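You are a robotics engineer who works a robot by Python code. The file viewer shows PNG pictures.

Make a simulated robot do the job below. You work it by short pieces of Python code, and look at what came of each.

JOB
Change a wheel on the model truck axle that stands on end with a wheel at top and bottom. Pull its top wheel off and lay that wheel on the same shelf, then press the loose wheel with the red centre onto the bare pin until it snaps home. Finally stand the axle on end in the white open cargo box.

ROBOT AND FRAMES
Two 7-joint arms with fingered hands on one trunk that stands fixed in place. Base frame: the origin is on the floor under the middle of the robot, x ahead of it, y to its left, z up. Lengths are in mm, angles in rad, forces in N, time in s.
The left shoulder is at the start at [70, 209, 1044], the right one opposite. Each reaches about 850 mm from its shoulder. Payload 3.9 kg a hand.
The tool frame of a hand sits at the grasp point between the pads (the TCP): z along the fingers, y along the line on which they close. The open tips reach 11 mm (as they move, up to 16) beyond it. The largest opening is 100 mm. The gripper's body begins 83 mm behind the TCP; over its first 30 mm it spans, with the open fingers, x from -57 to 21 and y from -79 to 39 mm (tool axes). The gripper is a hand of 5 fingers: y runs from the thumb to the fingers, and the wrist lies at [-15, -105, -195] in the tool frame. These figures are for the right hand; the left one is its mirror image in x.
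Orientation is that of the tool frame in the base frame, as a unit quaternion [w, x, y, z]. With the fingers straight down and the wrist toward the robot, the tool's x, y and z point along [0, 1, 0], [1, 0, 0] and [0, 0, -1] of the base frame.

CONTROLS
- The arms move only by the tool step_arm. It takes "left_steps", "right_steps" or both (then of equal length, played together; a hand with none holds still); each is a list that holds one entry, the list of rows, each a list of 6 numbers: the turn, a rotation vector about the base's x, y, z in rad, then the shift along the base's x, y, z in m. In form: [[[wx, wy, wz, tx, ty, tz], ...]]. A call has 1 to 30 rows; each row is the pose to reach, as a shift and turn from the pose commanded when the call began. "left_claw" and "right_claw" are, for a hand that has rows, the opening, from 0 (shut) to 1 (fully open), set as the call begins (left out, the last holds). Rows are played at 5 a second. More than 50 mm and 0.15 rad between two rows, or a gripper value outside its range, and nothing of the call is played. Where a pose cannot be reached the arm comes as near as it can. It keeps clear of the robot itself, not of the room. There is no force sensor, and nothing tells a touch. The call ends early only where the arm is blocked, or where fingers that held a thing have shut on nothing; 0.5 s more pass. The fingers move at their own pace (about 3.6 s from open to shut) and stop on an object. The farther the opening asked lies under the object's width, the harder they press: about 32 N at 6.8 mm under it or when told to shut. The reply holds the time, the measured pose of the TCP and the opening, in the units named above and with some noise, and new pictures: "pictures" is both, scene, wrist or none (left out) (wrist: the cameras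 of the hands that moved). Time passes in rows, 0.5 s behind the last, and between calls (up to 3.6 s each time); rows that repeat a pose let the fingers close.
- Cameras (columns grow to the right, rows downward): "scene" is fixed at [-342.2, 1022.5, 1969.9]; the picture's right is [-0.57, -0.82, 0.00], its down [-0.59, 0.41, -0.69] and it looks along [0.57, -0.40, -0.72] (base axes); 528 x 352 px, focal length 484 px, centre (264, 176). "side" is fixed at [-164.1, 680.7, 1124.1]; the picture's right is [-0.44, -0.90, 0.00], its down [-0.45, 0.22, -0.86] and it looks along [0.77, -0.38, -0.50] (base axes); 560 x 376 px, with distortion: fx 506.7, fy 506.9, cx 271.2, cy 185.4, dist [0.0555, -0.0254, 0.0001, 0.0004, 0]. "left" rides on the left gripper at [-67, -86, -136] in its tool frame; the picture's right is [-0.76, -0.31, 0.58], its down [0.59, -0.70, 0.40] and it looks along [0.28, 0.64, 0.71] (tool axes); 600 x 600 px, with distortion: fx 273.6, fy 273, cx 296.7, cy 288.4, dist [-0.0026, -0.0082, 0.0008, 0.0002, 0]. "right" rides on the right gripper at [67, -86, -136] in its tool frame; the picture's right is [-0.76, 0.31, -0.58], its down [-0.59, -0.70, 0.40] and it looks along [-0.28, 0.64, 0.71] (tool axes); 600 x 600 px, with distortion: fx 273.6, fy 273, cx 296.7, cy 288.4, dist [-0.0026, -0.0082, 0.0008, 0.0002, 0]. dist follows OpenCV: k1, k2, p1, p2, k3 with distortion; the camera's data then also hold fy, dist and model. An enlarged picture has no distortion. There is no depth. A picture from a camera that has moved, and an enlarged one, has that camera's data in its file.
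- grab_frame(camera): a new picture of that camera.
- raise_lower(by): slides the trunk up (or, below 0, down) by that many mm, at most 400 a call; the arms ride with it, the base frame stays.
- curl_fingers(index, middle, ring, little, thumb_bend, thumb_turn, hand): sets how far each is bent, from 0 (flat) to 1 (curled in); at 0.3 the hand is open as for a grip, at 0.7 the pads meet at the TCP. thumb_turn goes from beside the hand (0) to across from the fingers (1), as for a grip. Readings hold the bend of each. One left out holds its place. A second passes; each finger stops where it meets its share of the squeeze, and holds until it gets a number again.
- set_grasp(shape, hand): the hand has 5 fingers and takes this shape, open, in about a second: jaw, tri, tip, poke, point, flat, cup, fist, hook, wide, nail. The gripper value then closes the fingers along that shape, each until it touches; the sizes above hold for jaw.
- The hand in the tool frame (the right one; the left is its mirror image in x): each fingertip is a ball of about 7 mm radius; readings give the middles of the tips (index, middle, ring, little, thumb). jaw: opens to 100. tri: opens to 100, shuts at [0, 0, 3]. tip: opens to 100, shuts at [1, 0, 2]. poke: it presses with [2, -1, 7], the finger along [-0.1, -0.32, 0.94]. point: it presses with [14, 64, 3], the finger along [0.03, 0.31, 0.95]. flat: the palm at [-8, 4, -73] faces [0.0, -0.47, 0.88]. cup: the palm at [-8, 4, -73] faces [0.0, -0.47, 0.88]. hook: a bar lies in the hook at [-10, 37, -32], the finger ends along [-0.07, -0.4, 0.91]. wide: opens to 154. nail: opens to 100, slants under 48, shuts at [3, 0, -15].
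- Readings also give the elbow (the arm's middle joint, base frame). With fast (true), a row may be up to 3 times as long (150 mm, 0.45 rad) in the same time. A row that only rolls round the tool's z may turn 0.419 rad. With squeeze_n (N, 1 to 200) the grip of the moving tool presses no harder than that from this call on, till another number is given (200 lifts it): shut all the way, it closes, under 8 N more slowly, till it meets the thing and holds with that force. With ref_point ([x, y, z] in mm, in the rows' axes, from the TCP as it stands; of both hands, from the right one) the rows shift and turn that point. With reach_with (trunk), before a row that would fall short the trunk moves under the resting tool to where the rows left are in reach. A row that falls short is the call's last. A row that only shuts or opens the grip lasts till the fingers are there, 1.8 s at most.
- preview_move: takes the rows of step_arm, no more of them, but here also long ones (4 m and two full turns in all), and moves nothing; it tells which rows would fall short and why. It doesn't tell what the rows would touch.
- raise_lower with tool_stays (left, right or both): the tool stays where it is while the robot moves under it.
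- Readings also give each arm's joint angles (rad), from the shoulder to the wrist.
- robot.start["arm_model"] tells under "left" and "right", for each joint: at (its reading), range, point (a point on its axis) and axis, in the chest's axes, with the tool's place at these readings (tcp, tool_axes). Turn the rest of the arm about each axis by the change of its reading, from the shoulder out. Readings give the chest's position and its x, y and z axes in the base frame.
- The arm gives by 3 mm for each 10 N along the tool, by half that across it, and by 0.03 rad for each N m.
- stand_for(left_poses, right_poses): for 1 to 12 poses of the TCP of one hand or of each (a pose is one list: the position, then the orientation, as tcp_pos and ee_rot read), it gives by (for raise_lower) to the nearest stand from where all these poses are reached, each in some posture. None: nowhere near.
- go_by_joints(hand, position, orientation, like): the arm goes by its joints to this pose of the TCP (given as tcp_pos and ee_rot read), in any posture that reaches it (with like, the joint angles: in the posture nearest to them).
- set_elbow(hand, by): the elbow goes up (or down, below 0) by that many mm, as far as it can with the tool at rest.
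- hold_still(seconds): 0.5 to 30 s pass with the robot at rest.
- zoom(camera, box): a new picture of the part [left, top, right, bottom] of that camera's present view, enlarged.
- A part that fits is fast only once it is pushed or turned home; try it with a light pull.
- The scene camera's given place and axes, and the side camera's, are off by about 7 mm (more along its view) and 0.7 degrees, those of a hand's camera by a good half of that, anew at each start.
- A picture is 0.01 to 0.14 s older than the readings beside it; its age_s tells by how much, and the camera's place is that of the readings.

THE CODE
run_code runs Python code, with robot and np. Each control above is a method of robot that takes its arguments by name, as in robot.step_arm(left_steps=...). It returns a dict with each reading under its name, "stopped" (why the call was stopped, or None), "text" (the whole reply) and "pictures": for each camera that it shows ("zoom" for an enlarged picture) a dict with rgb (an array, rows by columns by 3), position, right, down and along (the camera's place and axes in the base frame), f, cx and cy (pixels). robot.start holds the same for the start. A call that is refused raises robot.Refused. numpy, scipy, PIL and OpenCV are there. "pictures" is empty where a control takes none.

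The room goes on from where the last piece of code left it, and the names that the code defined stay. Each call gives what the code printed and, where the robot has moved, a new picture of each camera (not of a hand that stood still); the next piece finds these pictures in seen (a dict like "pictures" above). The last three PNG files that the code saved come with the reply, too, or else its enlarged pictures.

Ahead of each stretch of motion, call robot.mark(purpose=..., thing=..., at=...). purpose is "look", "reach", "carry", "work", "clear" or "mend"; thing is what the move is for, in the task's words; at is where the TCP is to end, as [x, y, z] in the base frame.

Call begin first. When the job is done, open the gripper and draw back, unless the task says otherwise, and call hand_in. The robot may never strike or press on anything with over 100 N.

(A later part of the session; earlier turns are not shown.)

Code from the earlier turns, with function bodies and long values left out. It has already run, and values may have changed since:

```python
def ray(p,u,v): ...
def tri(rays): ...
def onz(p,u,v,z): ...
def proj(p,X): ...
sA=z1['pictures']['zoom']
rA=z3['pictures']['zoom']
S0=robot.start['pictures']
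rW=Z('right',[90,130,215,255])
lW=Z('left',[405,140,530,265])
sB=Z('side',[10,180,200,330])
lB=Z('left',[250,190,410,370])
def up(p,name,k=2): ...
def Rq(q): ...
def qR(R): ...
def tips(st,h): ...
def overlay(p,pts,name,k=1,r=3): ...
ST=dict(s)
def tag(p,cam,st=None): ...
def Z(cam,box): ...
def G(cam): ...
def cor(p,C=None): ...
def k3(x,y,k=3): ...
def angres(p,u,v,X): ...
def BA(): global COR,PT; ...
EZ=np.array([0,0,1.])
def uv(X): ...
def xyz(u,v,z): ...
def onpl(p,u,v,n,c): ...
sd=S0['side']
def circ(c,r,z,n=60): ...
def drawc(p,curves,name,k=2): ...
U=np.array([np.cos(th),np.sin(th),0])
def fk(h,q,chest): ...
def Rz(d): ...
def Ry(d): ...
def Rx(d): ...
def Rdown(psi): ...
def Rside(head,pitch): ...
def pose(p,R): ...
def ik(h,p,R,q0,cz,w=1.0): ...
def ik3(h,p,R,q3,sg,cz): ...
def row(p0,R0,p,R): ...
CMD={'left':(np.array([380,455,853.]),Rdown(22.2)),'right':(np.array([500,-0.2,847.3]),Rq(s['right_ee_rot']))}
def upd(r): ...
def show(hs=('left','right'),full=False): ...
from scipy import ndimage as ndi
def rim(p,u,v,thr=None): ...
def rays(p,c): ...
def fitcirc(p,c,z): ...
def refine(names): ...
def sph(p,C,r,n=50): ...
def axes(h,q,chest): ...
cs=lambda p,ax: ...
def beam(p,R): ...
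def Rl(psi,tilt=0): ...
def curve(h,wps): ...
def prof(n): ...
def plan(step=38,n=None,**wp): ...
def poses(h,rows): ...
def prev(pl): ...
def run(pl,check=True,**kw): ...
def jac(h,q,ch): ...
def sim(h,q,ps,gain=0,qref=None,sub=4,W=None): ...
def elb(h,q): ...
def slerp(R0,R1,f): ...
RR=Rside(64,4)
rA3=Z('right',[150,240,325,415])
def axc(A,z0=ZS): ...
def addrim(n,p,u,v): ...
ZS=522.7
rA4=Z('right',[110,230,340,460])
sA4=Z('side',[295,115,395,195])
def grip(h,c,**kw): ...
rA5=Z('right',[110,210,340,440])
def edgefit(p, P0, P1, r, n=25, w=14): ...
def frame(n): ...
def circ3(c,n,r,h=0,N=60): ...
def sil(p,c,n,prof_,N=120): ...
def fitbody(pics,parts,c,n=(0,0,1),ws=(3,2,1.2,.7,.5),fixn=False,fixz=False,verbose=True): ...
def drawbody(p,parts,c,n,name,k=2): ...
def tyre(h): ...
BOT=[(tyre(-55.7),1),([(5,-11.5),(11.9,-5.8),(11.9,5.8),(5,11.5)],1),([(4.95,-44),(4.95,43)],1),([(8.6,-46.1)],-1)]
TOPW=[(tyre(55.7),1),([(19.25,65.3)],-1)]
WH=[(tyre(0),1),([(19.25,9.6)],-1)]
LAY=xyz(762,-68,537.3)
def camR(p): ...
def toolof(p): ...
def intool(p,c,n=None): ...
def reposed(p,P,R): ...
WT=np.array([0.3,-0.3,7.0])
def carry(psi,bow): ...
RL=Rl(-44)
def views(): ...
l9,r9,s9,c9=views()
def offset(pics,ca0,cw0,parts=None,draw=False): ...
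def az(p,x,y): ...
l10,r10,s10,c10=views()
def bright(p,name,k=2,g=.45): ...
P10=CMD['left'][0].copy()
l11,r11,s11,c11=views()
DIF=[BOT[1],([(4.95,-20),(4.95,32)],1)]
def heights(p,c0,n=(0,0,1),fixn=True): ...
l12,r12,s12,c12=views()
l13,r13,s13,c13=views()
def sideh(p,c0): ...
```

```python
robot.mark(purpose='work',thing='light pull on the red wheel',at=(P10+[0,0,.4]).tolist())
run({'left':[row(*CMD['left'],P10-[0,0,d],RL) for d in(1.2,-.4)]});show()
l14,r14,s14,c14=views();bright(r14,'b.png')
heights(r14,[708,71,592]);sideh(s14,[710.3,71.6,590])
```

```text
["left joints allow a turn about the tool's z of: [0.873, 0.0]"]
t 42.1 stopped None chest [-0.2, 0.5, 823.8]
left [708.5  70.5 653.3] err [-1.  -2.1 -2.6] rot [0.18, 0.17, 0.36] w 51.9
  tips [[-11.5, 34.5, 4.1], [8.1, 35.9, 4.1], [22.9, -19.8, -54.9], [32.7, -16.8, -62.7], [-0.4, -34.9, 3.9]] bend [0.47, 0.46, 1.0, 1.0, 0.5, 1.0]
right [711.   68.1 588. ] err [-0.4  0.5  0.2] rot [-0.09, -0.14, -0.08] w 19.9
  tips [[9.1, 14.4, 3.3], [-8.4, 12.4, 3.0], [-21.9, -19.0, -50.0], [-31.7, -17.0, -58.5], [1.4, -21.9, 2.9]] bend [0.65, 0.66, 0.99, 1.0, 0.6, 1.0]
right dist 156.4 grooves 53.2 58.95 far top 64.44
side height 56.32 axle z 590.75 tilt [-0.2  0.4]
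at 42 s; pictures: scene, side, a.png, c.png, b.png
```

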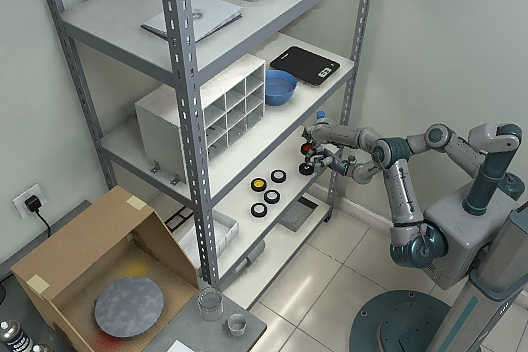

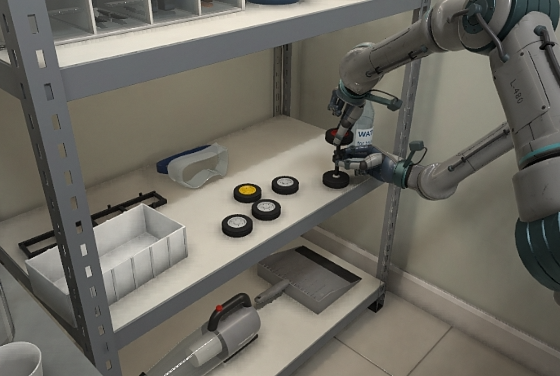

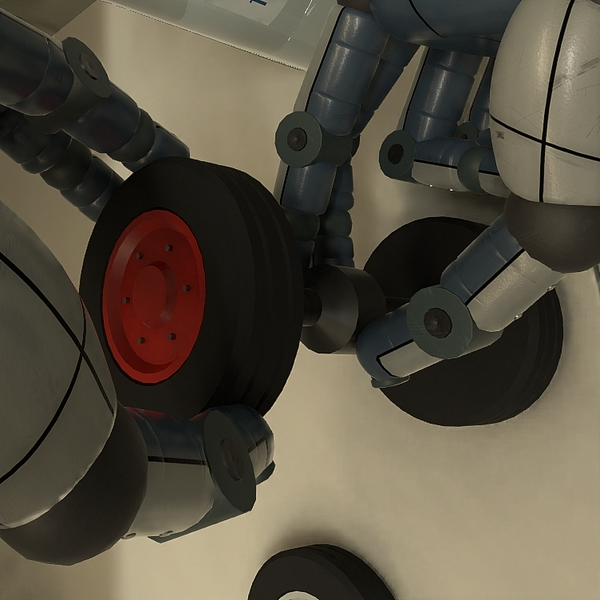

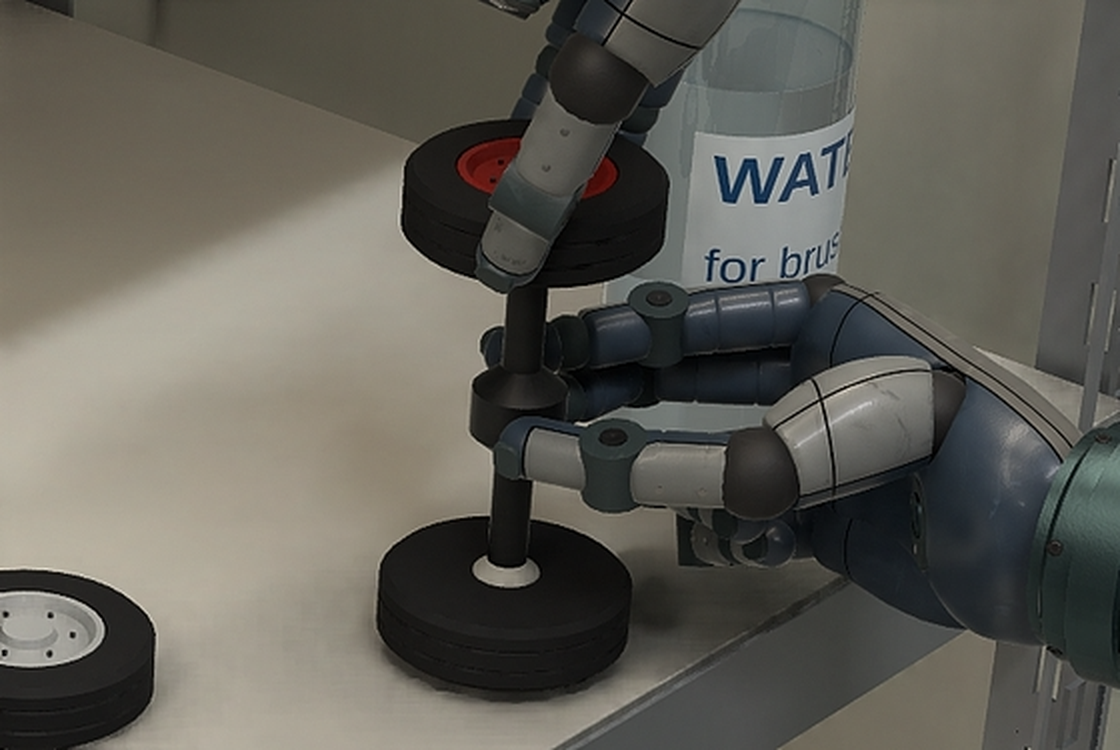

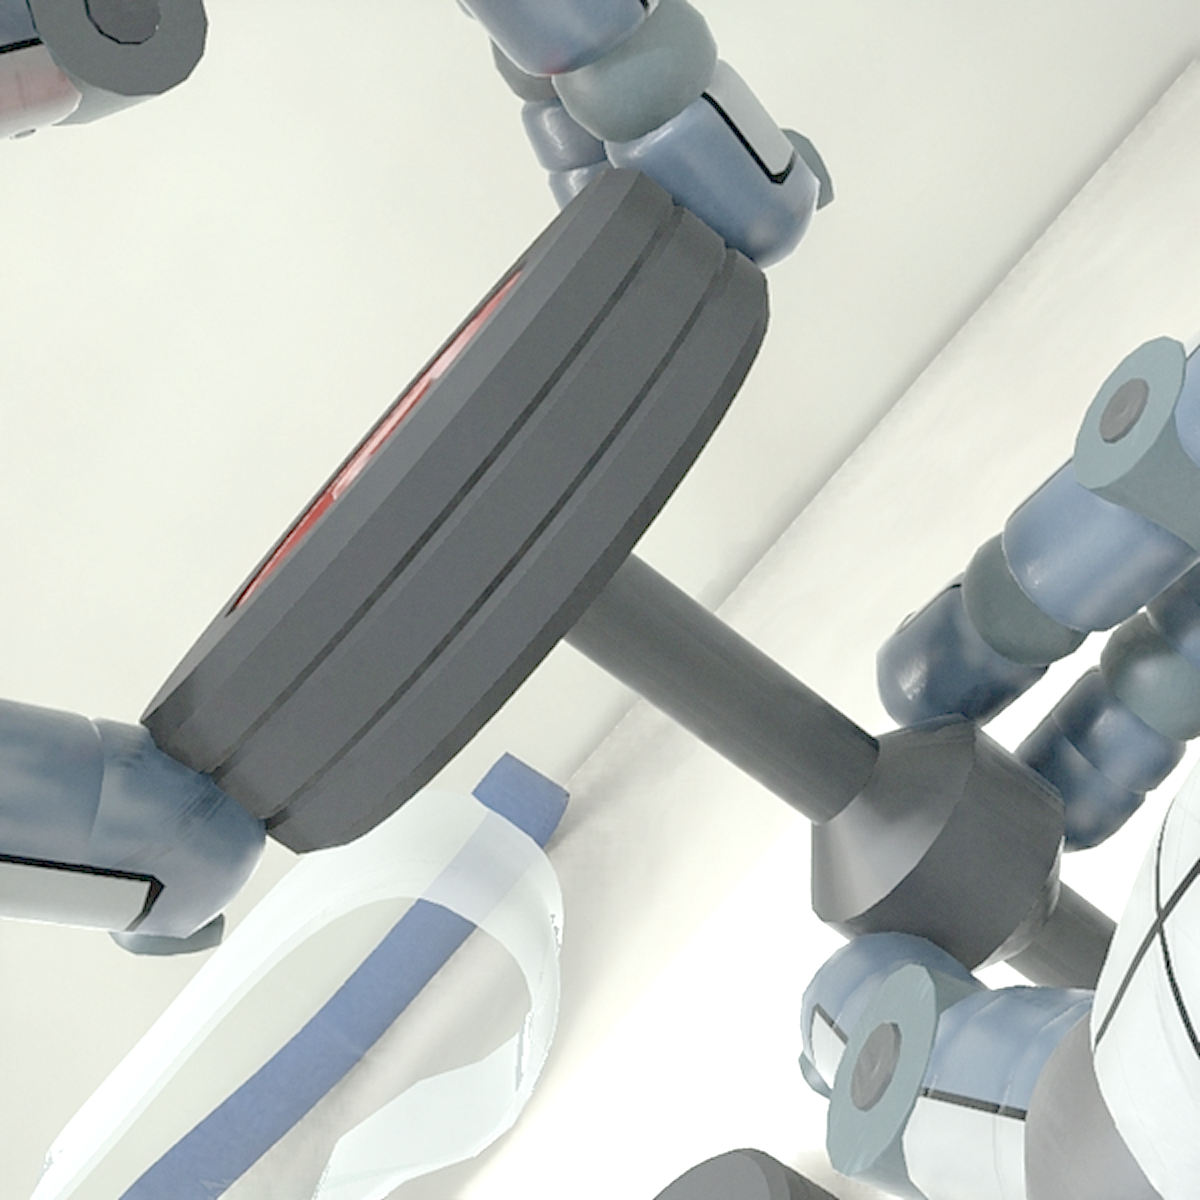

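```python
e=np.array([onpl(rW,0,370,EZ,ZS),onpl(rA,272,598,EZ,ZS),onpl(lW,600,447,EZ,ZS),onpl(lB,255,580,EZ,ZS),onpl(sd,*k3(342,996),EZ,ZS)]);print(uv(e)[:,0])
for uu in(648,652):
    print(uu,[uv(onpl(p,*px,U,uu))[1:] for p,px in((sd,k3(202,305)),(sd,k3(1255,25)),(S0['right'],(249,0)),(S0['right'],(430,200)),(S0['left'],(390,0)))])
WT=np.array([0,1,7.4]);nT=RL.T@EZ;BT=WT-121*nT
def atB(u,v,z,psi,t):
    R=Rl(psi,t);return xyz(u,v,z)-R@BT+[.9,1.5,0],R
BX=np.array([uv(PT[n])[:2] for n in('bNR','bFR','bFL','bNL')])
def segd(P,a,b):
    t=np.clip((P-a)@(b-a)/((b-a)@(b-a)),0,1);return np.linalg.norm(P-a-np.outer(t,b-a),axis=1)
LW=[uv(PT[n])[:2] for n in('yel','g1','g2')]+[uv(LAY)[:2]]
def clear(p,R):
    n=R@nT;B=p+R@BT;X=uv(np.vstack([circ3(B,n,r,h,24) for r,h in((31.3,0),(15,0),(31.3,19),(12,65),(31.3,111))]))
    dw=np.min([segd(X[:,:2],BX[i],BX[(i+1)%4]) for i in range(4)],0)
    box=np.hypot(np.maximum(dw-4,0),np.maximum(X[:,2]-593,0)).min()
    wh=min(np.hypot(np.maximum(np.linalg.norm(X[:,:2]-c,axis=1)-31.3,0),np.maximum(X[:,2]-542,0)).min() for c in LW)
    return int(box),int(wh),int(X[:,2].min())
def armclear(q):
    ax=axes('left',q,np.array([0,0,824.]));w,a6=ax[5];e=ax[4][0]
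    X=uv(np.vstack([circ3(w,a6,41,h,36) for h in(-30,0,30)]+[circ3(w,e-w,40,h,24) for h in range(20,200,15)]))
    return int(np.hypot(np.maximum(648-X[:,0],0),np.maximum(905-X[:,2],0)).min())
for PB in(-10,-22):
    wps=[atB(688,-150,545,-43,7),atB(688,-70,580,-38,14),atB(705,90,612,(-38+PB)/2,18),atB(735,215,622,PB-3,19),atB(764,318,622,PB,19)]
    pl=plan(step=28,left=wps)
    dn=[atB(768,322,580,PB,16),atB(768,322,548,PB,10),atB(768,322,535,PB,5),atB(768,322,526,PB,0)]
    ext={'left':pl['left']+[row(*CMD['left'],*x) for x in dn]}
    ps=poses('left',ext['left']);qs=sim('left',ST['left_joint angles'],ps)
    print(PB,prev(ext).split('\n')[0])
    for (p,R),q in zip(ps,qs): print(p.round(),clear(p,R),beam(p,R)[0],armclear(q),np.round(q,2).tolist(),elb('left',q).round())
```

```text
[651.2 649.7 652.  651.4 651.2]
648 [array([450.7, 907.6]), array([-361.6,  906.6]), array([  1., 907.]), array([-215. ,  906.3]), array([138.8, 907.4])]
652 [array([449. , 906.1]), array([-368.9,  905.1]), array([  2.6, 905.8]), array([-216.6,  905.1]), array([137.1, 906. ])]
-10 left hand would fall short: row 15, 16, 17, 18, 19, 20, 21, 22 (row 15: joint 1, 5 at its end (1 is at the shoulder); short by 10.0 mm and 0.017 rad; another posture of the arm reaches the last pose; with reach_with the robot looks for a place from which the rows are in reach)
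[704.  74. 659.] (385, 57, 530) 31.4 33 [2.35, -0.29, -0.04, 1.33, -2.39, 0.43, 1.7] [288. 129. 997.]
[691.  80. 666.] (375, 51, 536) 47.2 48 [2.43, -0.24, 0.04, 1.46, -2.34, 0.28, 1.65] [ 275.  139. 1017.]
[673.  95. 678.] (355, 41, 547) 66.7 66 [2.53, -0.13, 0.14, 1.62, -2.3, 0.09, 1.6] [ 258.  167. 1040.]
[659. 116. 689.] (331, 36, 558) 77.7 77 [2.59, -0.03, 0.18, 1.73, -2.31, -0.04, 1.58] [ 246.  196. 1053.]
[648. 139. 698.] (305, 41, 567) 85.2 84 [2.64, 0.06, 0.19, 1.82, -2.33, -0.12, 1.57] [ 234.  221. 1062.]
[638. 163. 706.] (279, 49, 574) 90.8 90 [2.69, 0.14, 0.19, 1.89, -2.35, -0.18, 1.58] [ 222.  245. 1068.]
[628. 188. 712.] (253, 51, 581) 95.1 94 [2.73, 0.21, 0.16, 1.95, -2.37, -0.23, 1.58] [ 209.  265. 1071.]
[619. 213. 718.] (226, 51, 587) 98.3 97 [2.78, 0.28, 0.13, 1.99, -2.39, -0.26, 1.58] [ 197.  283. 1073.]
[612. 239. 723.] (199, 54, 592) 100.2 99 [2.82, 0.33, 0.09, 2.03, -2.41, -0.29, 1.58] [ 184.  299. 1074.]
[605. 265. 727.] (172, 57, 596) 100.9 100 [2.86, 0.37, 0.04, 2.05, -2.42, -0.3, 1.58] [ 172.  313. 1074.]
[599. 291. 731.] (145, 61, 600) 100.2 99 [2.9, 0.41, -0.01, 2.07, -2.44, -0.31, 1.58] [ 161.  325. 1073.]
[594. 318. 734.] (119, 62, 603) 97.9 97 [2.94, 0.45, -0.07, 2.07, -2.45, -0.3, 1.57] [ 152.  336. 1071.]
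[590. 345. 737.] (93, 64, 606) 94.7 94 [2.97, 0.48, -0.12, 2.07, -2.46, -0.3, 1.56] [ 143.  346. 1068.]
[586. 372. 739.] (68, 67, 608) 90.6 91 [2.97, 0.51, -0.17, 2.05, -2.47, -0.29, 1.56] [ 142.  354. 1064.]
[583. 399. 741.] (45, 71, 610) 85.6 88 [2.97, 0.53, -0.23, 2.03, -2.49, -0.27, 1.56] [ 141.  361. 1060.]
[581. 426. 742.] (28, 78, 611) 79.8 85 [2.97, 0.56, -0.28, 2.0, -2.52, -0.24, 1.56] [ 140.  368. 1055.]
[578. 453. 742.] (20, 90, 611) 73.2 80 [2.97, 0.58, -0.33, 1.96, -2.56, -0.19, 1.55] [ 138.  376. 1050.]
[576. 480. 742.] (18, 107, 611) 66.4 75 [2.97, 0.61, -0.37, 1.91, -2.6, -0.15, 1.53] [ 137.  384. 1045.]
[575. 507. 742.] (19, 128, 611) 59.2 69 [2.97, 0.64, -0.41, 1.85, -2.64, -0.09, 1.52] [ 136.  391. 1039.]
[573. 526. 742.] (21, 144, 611) 53.9 64 [2.97, 0.67, -0.44, 1.8, -2.67, -0.05, 1.5] [ 134.  397. 1034.]
[573. 538. 742.] (24, 154, 611) 50.6 61 [2.97, 0.68, -0.45, 1.77, -2.68, -0.02, 1.49] [ 134.  401. 1031.]
[573. 542. 742.] (24, 157, 611) 49.5 59 [2.97, 0.69, -0.45, 1.76, -2.69, -0.01, 1.49] [ 133.  402. 1030.]
[581. 549. 702.] (14, 146, 571) 45.0 49 [2.91, 0.74, -0.4, 1.69, -2.7, -0.0, 1.48] [ 143.  411. 1017.]
[593. 554. 674.] (15, 142, 542) 31.8 32 [2.71, 0.66, -0.38, 1.55, -2.67, 0.14, 1.52] [ 187.  394. 1014.]
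[604. 557. 662.] (17, 142, 532) 18.4 18 [2.56, 0.57, -0.39, 1.42, -2.67, 0.3, 1.57] [ 222.  373. 1007.]
[614. 561. 654.] (18, 142, 525) 11.7 10 [2.42, 0.5, -0.42, 1.27, -2.71, 0.49, 1.63] [253. 357. 992.]
-22 left hand would fall short: row 13, 14, 15, 16, 17, 18, 19, 20, 21, 22, 23 (row 13: joint 1, 5 at its end (1 is at the shoulder); short by 10.0 mm and 0.0 rad; another posture of the arm reaches the last pose; with reach_with the robot looks for a place from which the rows are in reach)
[704.  74. 659.] (385, 57, 530) 31.4 33 [2.35, -0.29, -0.04, 1.33, -2.39, 0.43, 1.7] [288. 129. 997.]
[691.  80. 666.] (375, 51, 536) 47.2 48 [2.43, -0.24, 0.04, 1.46, -2.34, 0.28, 1.65] [ 275.  139. 1017.]
[673.  95. 679.] (355, 41, 547) 66.8 67 [2.53, -0.13, 0.14, 1.62, -2.3, 0.09, 1.6] [ 258.  167. 1040.]
[659. 116. 689.] (331, 36, 558) 78.0 77 [2.59, -0.03, 0.18, 1.73, -2.31, -0.04, 1.58] [ 246.  195. 1054.]
[648. 139. 698.] (305, 41, 567) 85.4 85 [2.64, 0.06, 0.19, 1.82, -2.33, -0.12, 1.58] [ 234.  221. 1062.]
[638. 164. 706.] (279, 49, 574) 90.6 90 [2.69, 0.15, 0.19, 1.89, -2.35, -0.18, 1.58] [ 222.  245. 1068.]
[628. 188. 712.] (253, 51, 581) 94.2 93 [2.73, 0.22, 0.16, 1.95, -2.38, -0.22, 1.57] [ 209.  268. 1071.]
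[619. 213. 718.] (226, 51, 587) 96.5 95 [2.78, 0.29, 0.13, 1.99, -2.42, -0.24, 1.56] [ 196.  288. 1072.]
[611. 239. 723.] (199, 54, 592) 97.7 96 [2.82, 0.35, 0.08, 2.02, -2.45, -0.25, 1.55] [ 183.  306. 1072.]
[605. 265. 727.] (172, 57, 596) 97.5 96 [2.87, 0.41, 0.03, 2.05, -2.48, -0.25, 1.53] [ 170.  322. 1071.]
[599. 291. 731.] (145, 61, 600) 96.2 95 [2.91, 0.46, -0.02, 2.06, -2.51, -0.24, 1.5] [ 158.  337. 1068.]
[594. 318. 734.] (119, 62, 603) 93.4 93 [2.95, 0.5, -0.08, 2.06, -2.54, -0.21, 1.48] [ 147.  349. 1065.]
[590. 345. 737.] (93, 64, 606) 89.7 89 [2.97, 0.54, -0.14, 2.05, -2.58, -0.18, 1.45] [ 141.  361. 1060.]
[586. 372. 739.] (68, 67, 608) 85.2 87 [2.97, 0.58, -0.2, 2.03, -2.61, -0.15, 1.43] [ 140.  371. 1054.]
[583. 399. 741.] (45, 71, 610) 80.1 86 [2.97, 0.61, -0.26, 2.0, -2.65, -0.11, 1.41] [ 139.  380. 1047.]
[580. 426. 742.] (28, 78, 611) 74.3 85 [2.97, 0.64, -0.32, 1.97, -2.69, -0.06, 1.38] [ 137.  388. 1041.]
[578. 453. 742.] (20, 90, 611) 68.1 83 [2.97, 0.67, -0.37, 1.92, -2.72, -0.01, 1.36] [ 135.  396. 1035.]
[576. 480. 742.] (18, 107, 611) 61.6 79 [2.97, 0.7, -0.41, 1.87, -2.74, 0.04, 1.32] [ 134.  403. 1029.]
[574. 507. 742.] (19, 128, 611) 54.8 74 [2.97, 0.73, -0.45, 1.81, -2.75, 0.1, 1.28] [ 132.  410. 1023.]
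[573. 527. 742.] (21, 144, 611) 49.7 68 [2.97, 0.74, -0.47, 1.76, -2.75, 0.14, 1.24] [ 131.  414. 1019.]
[572. 538. 742.] (23, 154, 611) 46.5 64 [2.97, 0.75, -0.47, 1.72, -2.73, 0.17, 1.21] [ 131.  416. 1017.]
[572. 542. 742.] (24, 157, 611) 45.4 62 [2.97, 0.75, -0.48, 1.71, -2.71, 0.18, 1.18] [ 131.  416. 1017.]
[581. 550. 702.] (14, 146, 571) 41.1 46 [2.94, 0.8, -0.42, 1.63, -2.71, 0.2, 1.17] [ 135.  425. 1006.]
[593. 554. 674.] (15, 142, 542) 28.8 29 [2.73, 0.74, -0.37, 1.49, -2.71, 0.32, 1.23] [ 178.  410. 1001.]
[603. 558. 662.] (17, 142, 532) 16.7 16 [2.57, 0.66, -0.36, 1.35, -2.72, 0.47, 1.3] [213. 393. 995.]
[614. 561. 654.] (18, 142, 525) 11.7 10 [2.42, 0.6, -0.37, 1.2, -2.76, 0.64, 1.36] [243. 380. 981.]
at 42 s; pictures: scene, side
```

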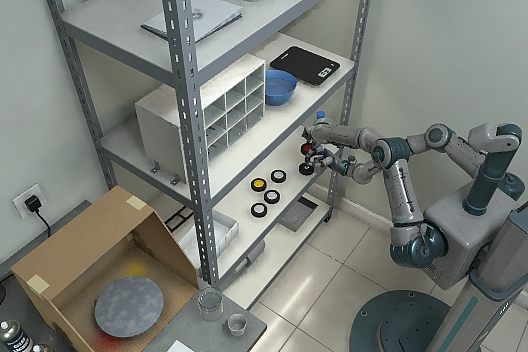

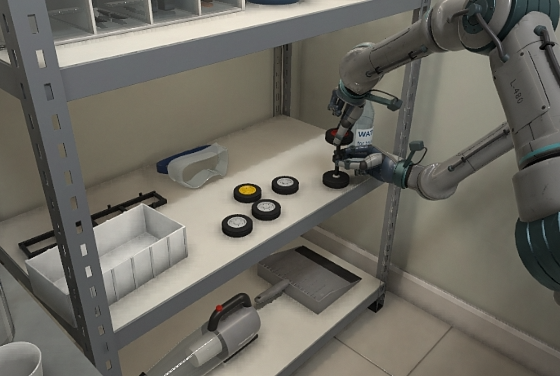

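```python
def build(x):
    u1,t1,ps1,u2,t2,ps2,t3,ps3,t4,PB=x
    wps=[atB(686,-152,540,-44,min(t1,2)),atB(u1,-40,572,ps1,t1),atB(u2,120,604,ps2,t2),atB(708,232,615,ps3,t3),atB(762,316,616,PB,t4)]
    pl=plan(step=30,left=wps)
    dn=[atB(766,320,580,PB,t4-2),atB(766,320,548,PB,9),atB(766,320,535,PB,5),atB(766,320,526,PB,0)]
    return pl,{'left':pl['left']+[row(*CMD['left'],*x) for x in dn]}
def ev(x,pr=False):
    pl,ext=build(x);ps=poses('left',ext['left']);qs=np.array(sim('left',ST['left_joint angles'],ps,sub=2))
    bm=[beam(*a)[0] for a in ps]
    if pr:
        for (p,R),q in zip(ps,qs): print(p.round(),clear(p,R),beam(p,R)[0],armclear(q),np.round(q,2).tolist(),elb('left',q).round())
    return 'q1',qs[:,0].max().round(2),'q6',qs[:,5].min().round(2),'q5',qs[:,4].min().round(2),'beam',min(bm[:-2]),bm[-1],prev(ext).split('\n')[0][:70]
for x in([665,2,-42,655,2,-36,8,-28,16,-20],[665,2,-44,655,2,-44,8,-38,16,-30],[665,2,-36,655,2,-20,8,-12,16,-8],[665,2,-36,655,2,-15,8,-2,16,5],[660,0,-40,645,0,-30,8,-25,15,-20],[670,4,-36,670,5,-15,9,0,16,15]):
    print(x,*ev(x))
```

```text
[665, 2, -42, 655, 2, -36, 8, -28, 16, -20] q1 2.96 q6 0.24 q5 -2.62 beam 25.4 11.7 every row is in reach
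[665, 2, -44, 655, 2, -44, 8, -38, 16, -30] q1 2.95 q6 0.35 q5 -2.74 beam 20.9 11.7 every row is in reach
[665, 2, -36, 655, 2, -20, 8, -12, 16, -8] q1 2.94 q6 0.04 q5 -2.48 beam 27.7 11.7 every row is in reach
[665, 2, -36, 655, 2, -15, 8, -2, 16, 5] q1 2.86 q6 -0.1 q5 -2.4 beam 26.1 11.7 every row is in reach
[660, 0, -40, 645, 0, -30, 8, -25, 15, -20] q1 2.93 q6 0.27 q5 -2.61 beam 22.0 11.7 every row is in reach
[670, 4, -36, 670, 5, -15, 9, 0, 16, 15] q1 2.85 q6 -0.13 q5 -2.4 beam 22.2 11.7 every row is in reach
at 42 s; pictures: scene, side
```

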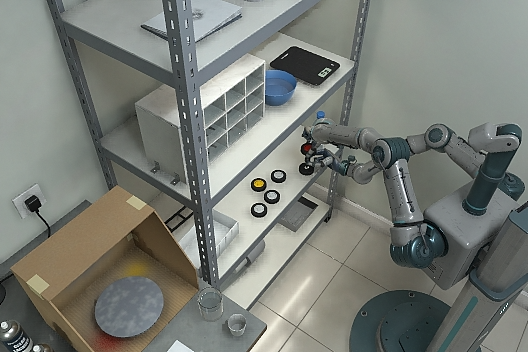

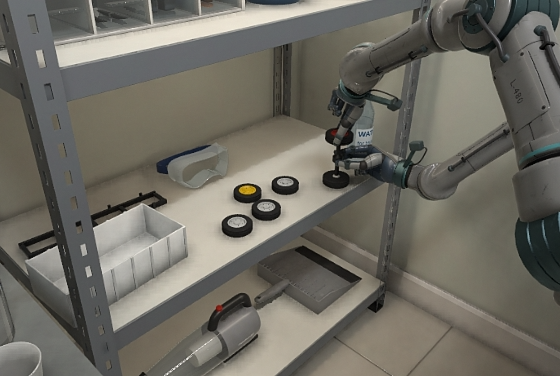

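```python
X=[662,0,-40,645,0,-30,9,-23,15.5,-18];print(*ev(X,True))
pl,ext=build(X)
n=len(pl['left'])
pr_=plan(n=6,right=[([668,22,593],RR)])['right']
pl['right']=pr_+[pr_[-1]]*(n-6)
qs=sim('right',ST['right_joint angles'],poses('right',pl['right'][:6]));print([int(uv(elb('right',q))[1]) for q in qs])
TR=np.array([[8,38,4],[-9,38,4],[0,-39,3],[0,-44,-20],[0,-50,-50],[-28,25,-22],[-45,25,-35],[-24,-16,-38],[-34,-15,-45]])
for (p,R),(p2,R2) in list(zip(poses('left',pl['left']),poses('right',pl['right'])))[:8]:
    nn=R@nT;B=p+R@BT;T=p2+TR@R2.T-B;h=T@nn;r=np.linalg.norm(T-np.outer(h,nn),axis=1)
    print(np.minimum(r-12,np.hypot(np.maximum(r-31,0),np.maximum(h-19,0))).round()-9)
print(prev(pl))
```

```text
[705.  78. 660.] (382, 56, 532) 24.0 26 [2.34, -0.28, -0.06, 1.3, -2.41, 0.48, 1.71] [290. 130. 995.]
[694.  91. 669.] (366, 47, 541) 22.0 23 [2.4, -0.25, -0.04, 1.38, -2.41, 0.47, 1.67] [ 281.  139. 1009.]
[678. 113. 679.] (341, 37, 550) 22.8 23 [2.47, -0.19, -0.02, 1.48, -2.41, 0.45, 1.62] [ 269.  154. 1027.]
[664. 136. 687.] (315, 34, 558) 25.7 26 [2.53, -0.14, -0.02, 1.56, -2.41, 0.43, 1.58] [ 258.  169. 1041.]
[650. 160. 693.] (289, 39, 565) 29.7 29 [2.59, -0.09, -0.03, 1.64, -2.41, 0.41, 1.55] [ 246.  182. 1053.]
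[636. 184. 700.] (263, 45, 571) 34.1 33 [2.64, -0.05, -0.05, 1.7, -2.41, 0.41, 1.53] [ 234.  196. 1062.]
[622. 208. 706.] (237, 40, 578) 39.9 39 [2.7, -0.01, -0.08, 1.76, -2.42, 0.4, 1.5] [ 221.  208. 1071.]
[607. 232. 712.] (212, 43, 584) 47.6 46 [2.75, 0.02, -0.12, 1.82, -2.43, 0.4, 1.48] [ 207.  218. 1079.]
[592. 256. 718.] (188, 49, 590) 55.3 54 [2.8, 0.05, -0.16, 1.87, -2.44, 0.41, 1.47] [ 194.  227. 1085.]
[578. 280. 724.] (164, 57, 595) 61.3 60 [2.84, 0.07, -0.21, 1.9, -2.46, 0.42, 1.45] [ 182.  235. 1090.]
[569. 307. 729.] (139, 62, 600) 63.3 62 [2.87, 0.09, -0.26, 1.92, -2.48, 0.43, 1.44] [ 174.  243. 1092.]
[566. 335. 733.] (112, 63, 604) 58.4 58 [2.87, 0.12, -0.32, 1.89, -2.5, 0.46, 1.43] [ 172.  251. 1091.]
[566. 363. 736.] (83, 66, 607) 54.0 54 [2.88, 0.16, -0.36, 1.87, -2.51, 0.45, 1.4] [ 171.  265. 1090.]
[567. 392. 738.] (54, 70, 608) 52.7 53 [2.89, 0.22, -0.39, 1.86, -2.5, 0.41, 1.37] [ 165.  283. 1087.]
[568. 420. 740.] (29, 75, 609) 52.1 53 [2.91, 0.3, -0.41, 1.85, -2.5, 0.35, 1.32] [ 158.  305. 1082.]
[569. 449. 741.] (22, 86, 610) 50.0 51 [2.93, 0.38, -0.43, 1.83, -2.5, 0.3, 1.28] [ 151.  328. 1075.]
[571. 477. 741.] (20, 102, 609) 45.6 48 [2.94, 0.46, -0.45, 1.79, -2.5, 0.27, 1.25] [ 147.  347. 1066.]
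[573. 506. 740.] (16, 122, 609) 39.8 43 [2.94, 0.53, -0.46, 1.74, -2.51, 0.25, 1.21] [ 143.  366. 1055.]
[576. 526. 740.] (15, 139, 608) 35.4 40 [2.94, 0.59, -0.46, 1.69, -2.51, 0.23, 1.19] [ 142.  379. 1047.]
[578. 538. 739.] (18, 149, 607) 32.8 38 [2.94, 0.62, -0.47, 1.67, -2.52, 0.23, 1.18] [ 141.  387. 1041.]
[578. 542. 739.] (19, 153, 607) 32.0 38 [2.94, 0.63, -0.47, 1.66, -2.52, 0.23, 1.17] [ 141.  389. 1039.]
[585. 549. 704.] (13, 144, 572) 29.9 37 [2.85, 0.69, -0.43, 1.61, -2.53, 0.22, 1.16] [ 158.  401. 1022.]
[594. 552. 674.] (14, 140, 543) 26.0 27 [2.69, 0.65, -0.4, 1.5, -2.53, 0.31, 1.2] [ 192.  392. 1012.]
[602. 555. 662.] (15, 140, 532) 18.1 17 [2.56, 0.58, -0.42, 1.4, -2.55, 0.43, 1.27] [ 222.  377. 1005.]
[613. 559. 654.] (16, 140, 525) 11.7 10 [2.41, 0.51, -0.45, 1.24, -2.59, 0.61, 1.36] [254. 361. 989.]
q1 2.94 q6 0.22 q5 -2.59 beam 22.0 11.7 every row is in reach
[-347, -356, -369, -377, -382, -384]
[25. 23. 13. 29. 52. 12. 20. 19. 22.]
[40. 29. 15. 32. 57. 32. 43. 33. 40.]
[62. 57. 28. 49. 79. 67. 79. 66. 74.]
[ 91.  89.  52.  74. 103. 101. 113.  97. 105.]
[120. 120.  79. 100. 128. 132. 144. 126. 134.]
[148. 149. 104. 123. 150. 160. 172. 152. 160.]
[176. 176. 128. 146. 172. 187. 198. 177. 184.]
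[203. 204. 153. 170. 194. 214. 224. 201. 208.]
every row is in reach
left fingertips at the last pose, as now bent (base frame): [[609.0, 521.0, 737.0], [613.0, 537.0, 746.0], [545.0, 545.0, 792.0], [546.0, 548.0, 804.0], [546.0, 553.0, 728.0]]
right fingertips at the last pose, as now bent (base frame): [[682.0, 19.0, 602.0], [680.0, 18.0, 584.0], [629.0, -17.0, 574.0], [627.0, -25.0, 565.0], [651.0, 33.0, 594.0]]
at 42 s; pictures: scene, side
```

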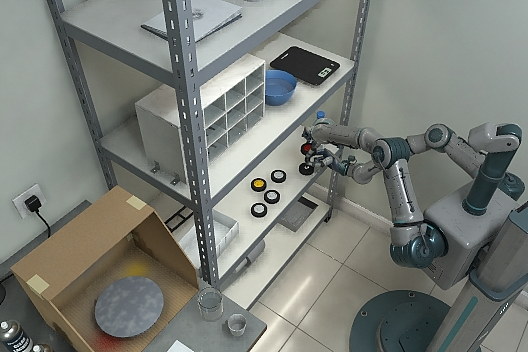

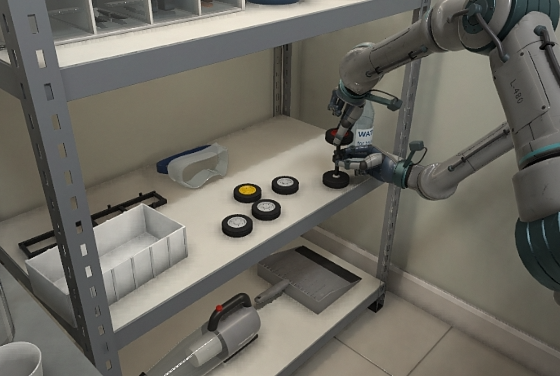

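```python
robot.mark(purpose='clear',thing='model truck axle',at=[668,22,593])
grip('right',0.62,squeeze_n=200);show()
assert ST['right_gripper_width']>55
heights(Z('right',[135,210,325,400]),[708,71,594])
robot.mark(purpose='carry',thing='model truck axle',at=poses('left',pl['left'])[-1][0].tolist())
run(pl);show(full=True)
l15=Z('left',[230,180,570,520]);s15=Z('side',[85,120,235,275]);s15b=Z('side',[40,0,260,150])
```

```text
["right joints allow a turn about the tool's z of: [2.269, -1.047]"]
t 43.6 stopped None chest [-0.2, 0.5, 823.8]
left [709.3  70.4 654.2] err [-0.2 -2.2 -1.7] rot [0.22, 0.04, 0.5] w 51.9
  tips [[-8.9, 35.1, 3.2], [9.4, 35.6, 3.9], [22.9, -19.8, -54.9], [32.7, -16.8, -62.7], [-1.0, -35.6, 4.3]] bend [0.47, 0.47, 1.0, 1.0, 0.5, 1.0]
right [711.8  66.9 587.7] err [ 0.4 -0.7 -0.1] rot [-0.2, -0.11, 0.17] w 60.1
  tips [[8.8, 37.7, 3.5], [-9.6, 37.8, 3.9], [-24.0, -17.1, -42.2], [-33.5, -15.0, -50.2], [-0.2, -39.2, 2.9]] bend [0.45, 0.46, 0.94, 0.96, 0.46, 1.0]
right dist 156.0 grooves 52.6 58.3 far top 64.46
["left joints allow a turn about the tool's z of: [4.014, 0.0]", "right joints allow a turn about the tool's z of: [2.793, -1.745]"]
t 48.3 stopped None chest [-0.2, 0.5, 824.0]
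left [576.4 541.3 739.5] err [-1.7 -0.9  0.8] rot [-0.02, 0.23, 0.52] w 52.2
  tips [[-8.5, 37.3, 4.5], [9.4, 35.6, 3.9], [22.9, -19.8, -54.9], [32.7, -16.8, -62.7], [-0.5, -34.6, 2.9]] bend [0.47, 0.46, 1.0, 1.0, 0.5, 1.0]
  q [2.878, 0.52, -0.522, 1.669, -2.164, 0.305, 0.885] elbow [157.9, 364.8, 1051.9]
right [668.1  21.9 592.2] err [ 0.1 -0.1 -0.8] rot [-0.2, -0.11, 0.17] w 60.3
  tips [[8.8, 37.7, 3.5], [-9.6, 37.8, 3.9], [-23.9, -16.8, -41.3], [-32.9, -15.9, -49.0], [-0.2, -39.2, 2.9]] bend [0.45, 0.46, 0.94, 0.96, 0.46, 1.0]
  q [1.733, 0.319, 0.623, 1.552, -0.897, 1.11, 0.794] elbow [348.9, -280.9, 846.3]
at 48 s; pictures: scene, right, left, side, 185_zoom.png, 186_zoom.png, 187_zoom.png
```

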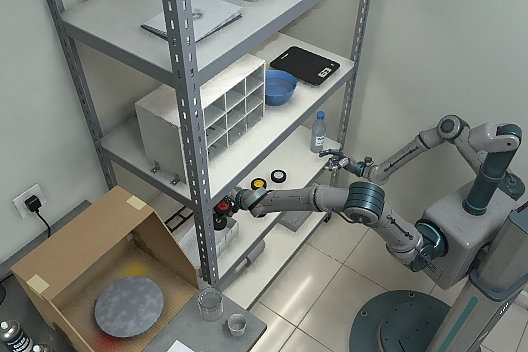

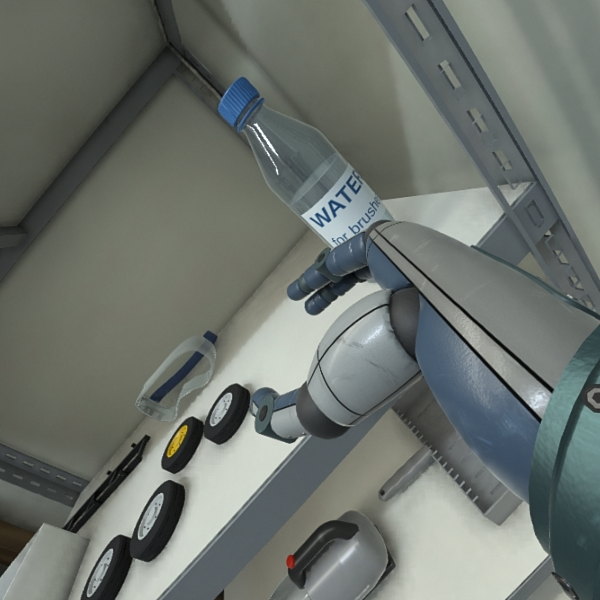

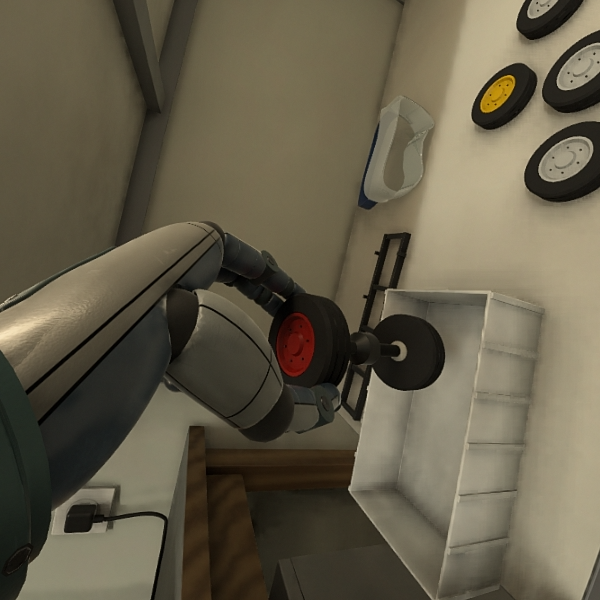

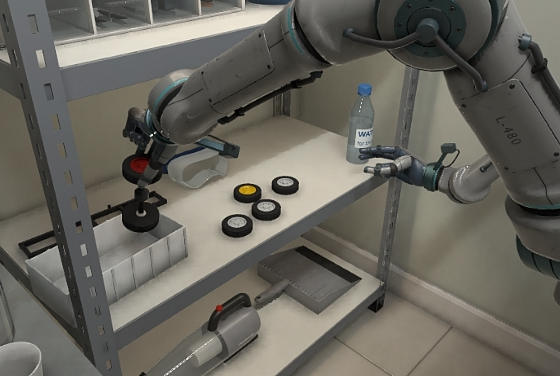

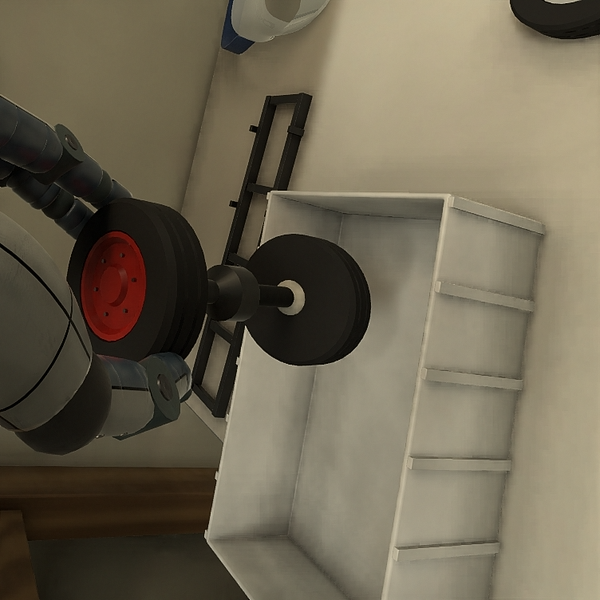

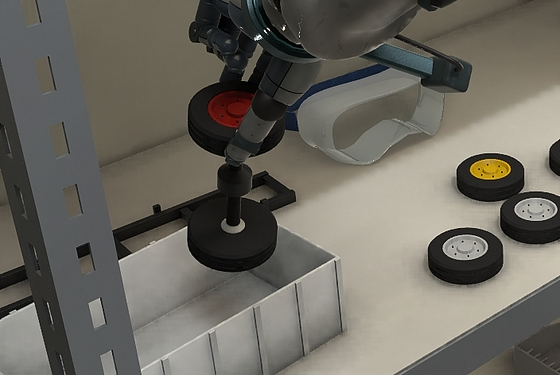

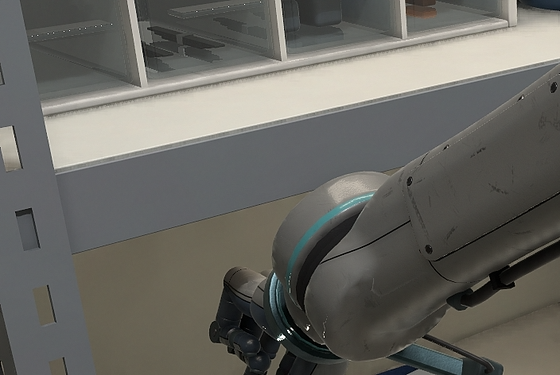

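```python
P,R=toolof(l15);n0=R@nT
c15,n15=fitbody([l15],BOT+TOPW,P+R@WT-55.7*n0,n0);ct,nt=intool(l15,c15,n15)
print('in tool: wheel',ct+55.7*nt,'tilt at upright',np.degrees((Rl(-18)@nt)[:2]),'bottom',uv(c15-65.3*n15))
c2,n2=fitbody([l15,s15],BOT+TOPW,c15,n15);print(uv(c2-65.3*n2),np.degrees((Rl(-18)@CMD['left'][1].T@n2)[:2]))
fl=Z('left',[375,275,555,335]);fl2=Z('left',[330,455,430,525])
def vz(p,top,bot,ztop=593):
    T=onpl(p,*top,EZ,ztop);o,d=ray(cor(p),*bot);return T,(o+d*np.hypot(*(T-o)[:2])/np.hypot(*d[:2]))
print(vz(l15,(270.5,195),(342,214)),vz(l15,(208.5,539),(289,536)),vz(l15,(450,194),(544,222)),vz(sB,(369.5,61.5),(381,129)),sep='\n')
print(tri([ray(cor(sB),381,129),ray(cor(lB),386,182),ray(cor(l15),342,214)]))
ax=axes('left',ST['left_joint angles'],np.array(ST['chest position']));w,a6=ax[5]
drawc(s15b,[circ3(w,a6,41,h) for h in(-30,30)]+[sph(s15b,w,50)],'a.png');bright(fl,'b.png',2,1);bright(fl2,'c.png',1,1)
```

```text
['left'] [595.46, 550.35, 678.95] tilt deg [-14.65, -4.87] n 388 med 0.13
in tool: wheel [0.6 1.2 8.1] tilt at upright [-0.3  0.5] bottom [763.6 317.3 616.1]
['left', 'side'] [592.98, 548.86, 681.35] tilt deg [-14.98, -4.95] n 849 med 0.34
[761.2 316.7 618.6] [-0.6  0.2]
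(array([704.6, 533.1, 593. ]), array([704.4, 533.6, 526.2]))
(array([608.2, 746.1, 593. ]), array([607.5, 746.5, 525.4]))
(array([593.6, 480.1, 593. ]), array([593.7, 479.7, 522.5]))
(array([702.6, 532.2, 593. ]), array([702.4, 530.8, 528.1]))
(array([701. , 531.4, 529.2]), [0.3, 1.0, 1.3])
at 48 s; pictures: a.png, b.png, c.png
```

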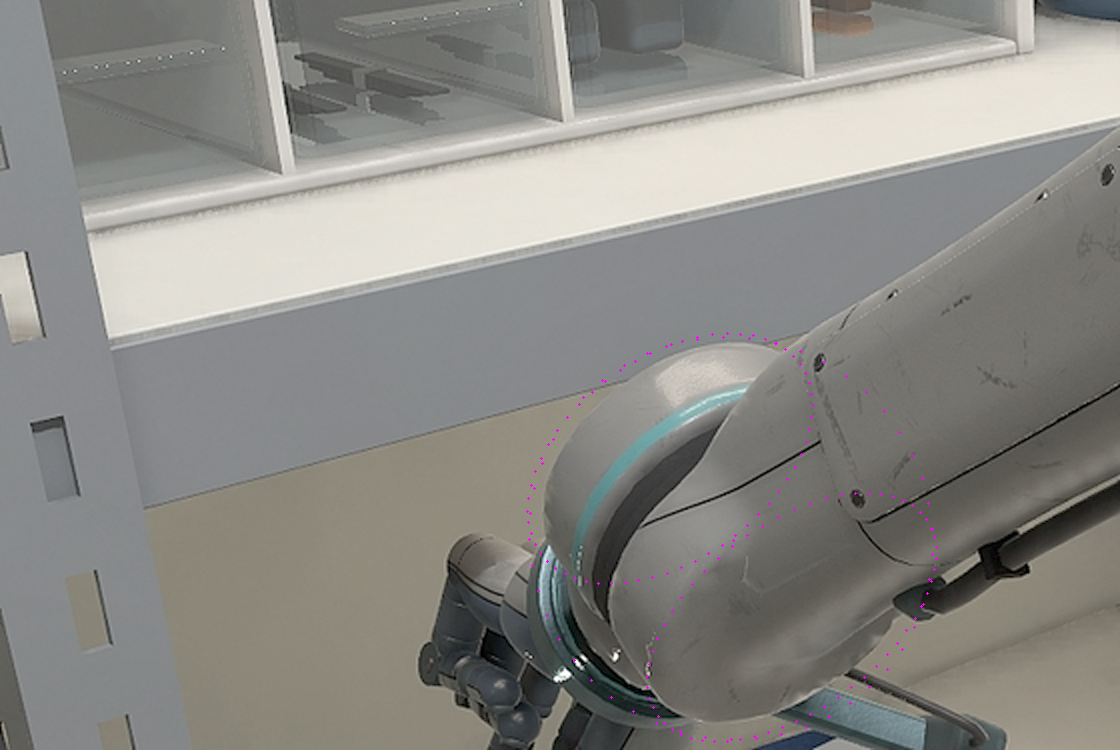

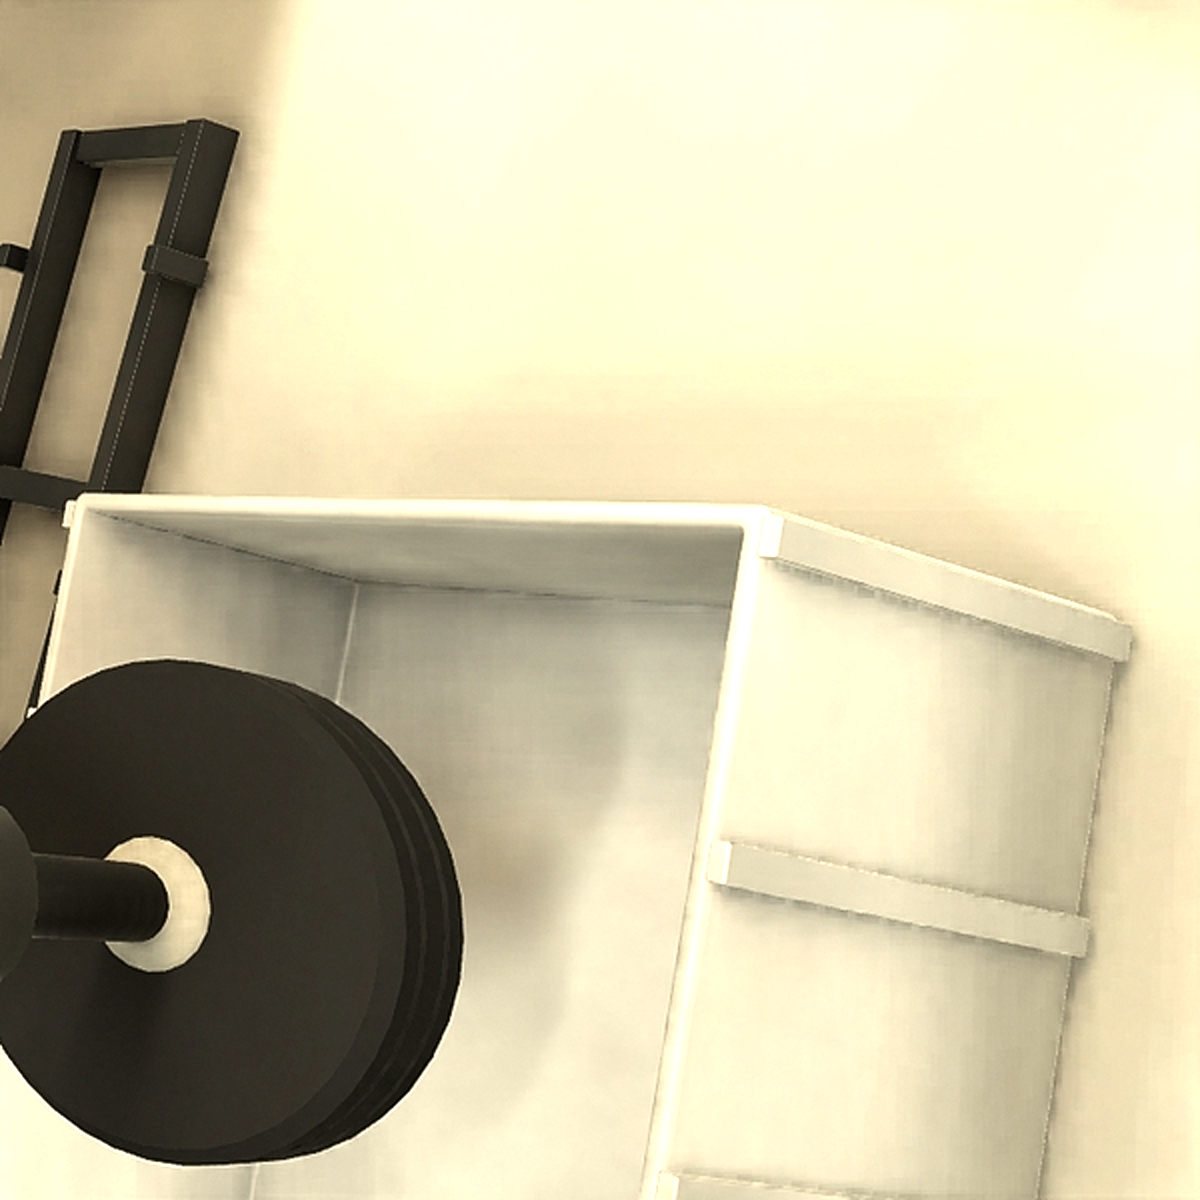

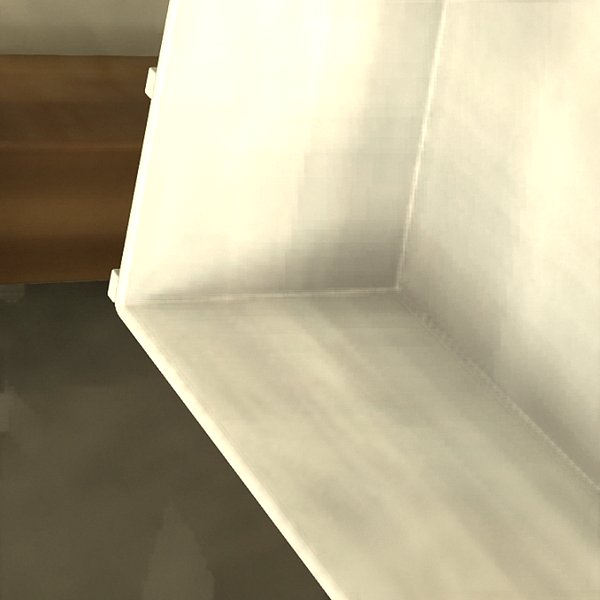

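```python
PB=-18
wps=[atB(767,320,582,PB,13.5),atB(767,320,549,PB,9),atB(767,320,535,PB,4.8),atB(767,320,528,PB,1.2),atB(767,320,525.3,PB,0)]
pl=plan(step=14,left=wps);ps=poses('left',pl['left']);qs=sim('left',ST['left_joint angles'],ps)
for (p,R),q in zip(ps,qs): print(p.round(1),clear(p,R),beam(p,R)[0],armclear(q))
assert min(beam(*x)[0] for x in ps)>10
robot.mark(purpose='carry',thing='model truck axle into the white open cargo box',at=ps[-1][0].tolist())
run(pl);show(['left'],True)
l16=Z('left',[230,200,530,500]);s16=Z('side',[85,150,235,290]);c16=Z('scene',[190,190,260,255])
P,R=toolof(l16);c_,n_=fitbody([l16,s16],BOT[1:3]+TOPW,P+R@WT-55.7*EZ);print(uv(c_-65.3*n_))
```

```text
[578.9 543.1 735. ] (18, 152, 603) 31.3 46
[580.8 545.2 726.1] (15, 149, 594) 29.9 46
[583.8 548.  712.9] (14, 146, 581) 28.4 45
[587.2 549.9 699.6] (14, 144, 568) 27.7 42
[590.7 551.1 686.3] (14, 141, 555) 26.7 37
[595.5 552.6 673.7] (15, 140, 542) 24.1 28
[601.  554.6 665.3] (15, 140, 535) 19.2 18
[606.5 556.6 659.7] (16, 140, 530) 14.6 16
[610.5 558.  656.5] (17, 140, 527) 12.4 14
[612.8 558.8 654.2] (17, 140, 525) 12.3 11
[613.6 559.1 653.3] (17, 140, 525) 12.4 11
["left joints allow a turn about the tool's z of: [0.698, -2.618]"]
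t 51.0 stopped None chest [0.1, 0.3, 824.7]
left [611.  556.5 654.2] err [-2.6 -2.6  0.9] rot [0.44, -0.07, 0.26] w 52.1
  tips [[-8.5, 37.3, 4.5], [9.0, 37.6, 3.5], [22.9, -19.8, -54.9], [32.7, -16.8, -62.7], [1.8, -34.8, 3.1]] bend [0.47, 0.46, 1.0, 1.0, 0.5, 1.0]
  q [2.349, 0.396, -0.572, 1.26, -2.321, 0.681, 1.192] elbow [272.9, 334.0, 988.0]
['left', 'side'] [614.35, 561.99, 592.19] tilt deg [0.18, -0.7] n 541 med 0.19
[767.8 323.1 526.9]
at 51 s; pictures: scene, left, side, 193_zoom.png, 194_zoom.png, 195_zoom.png
```

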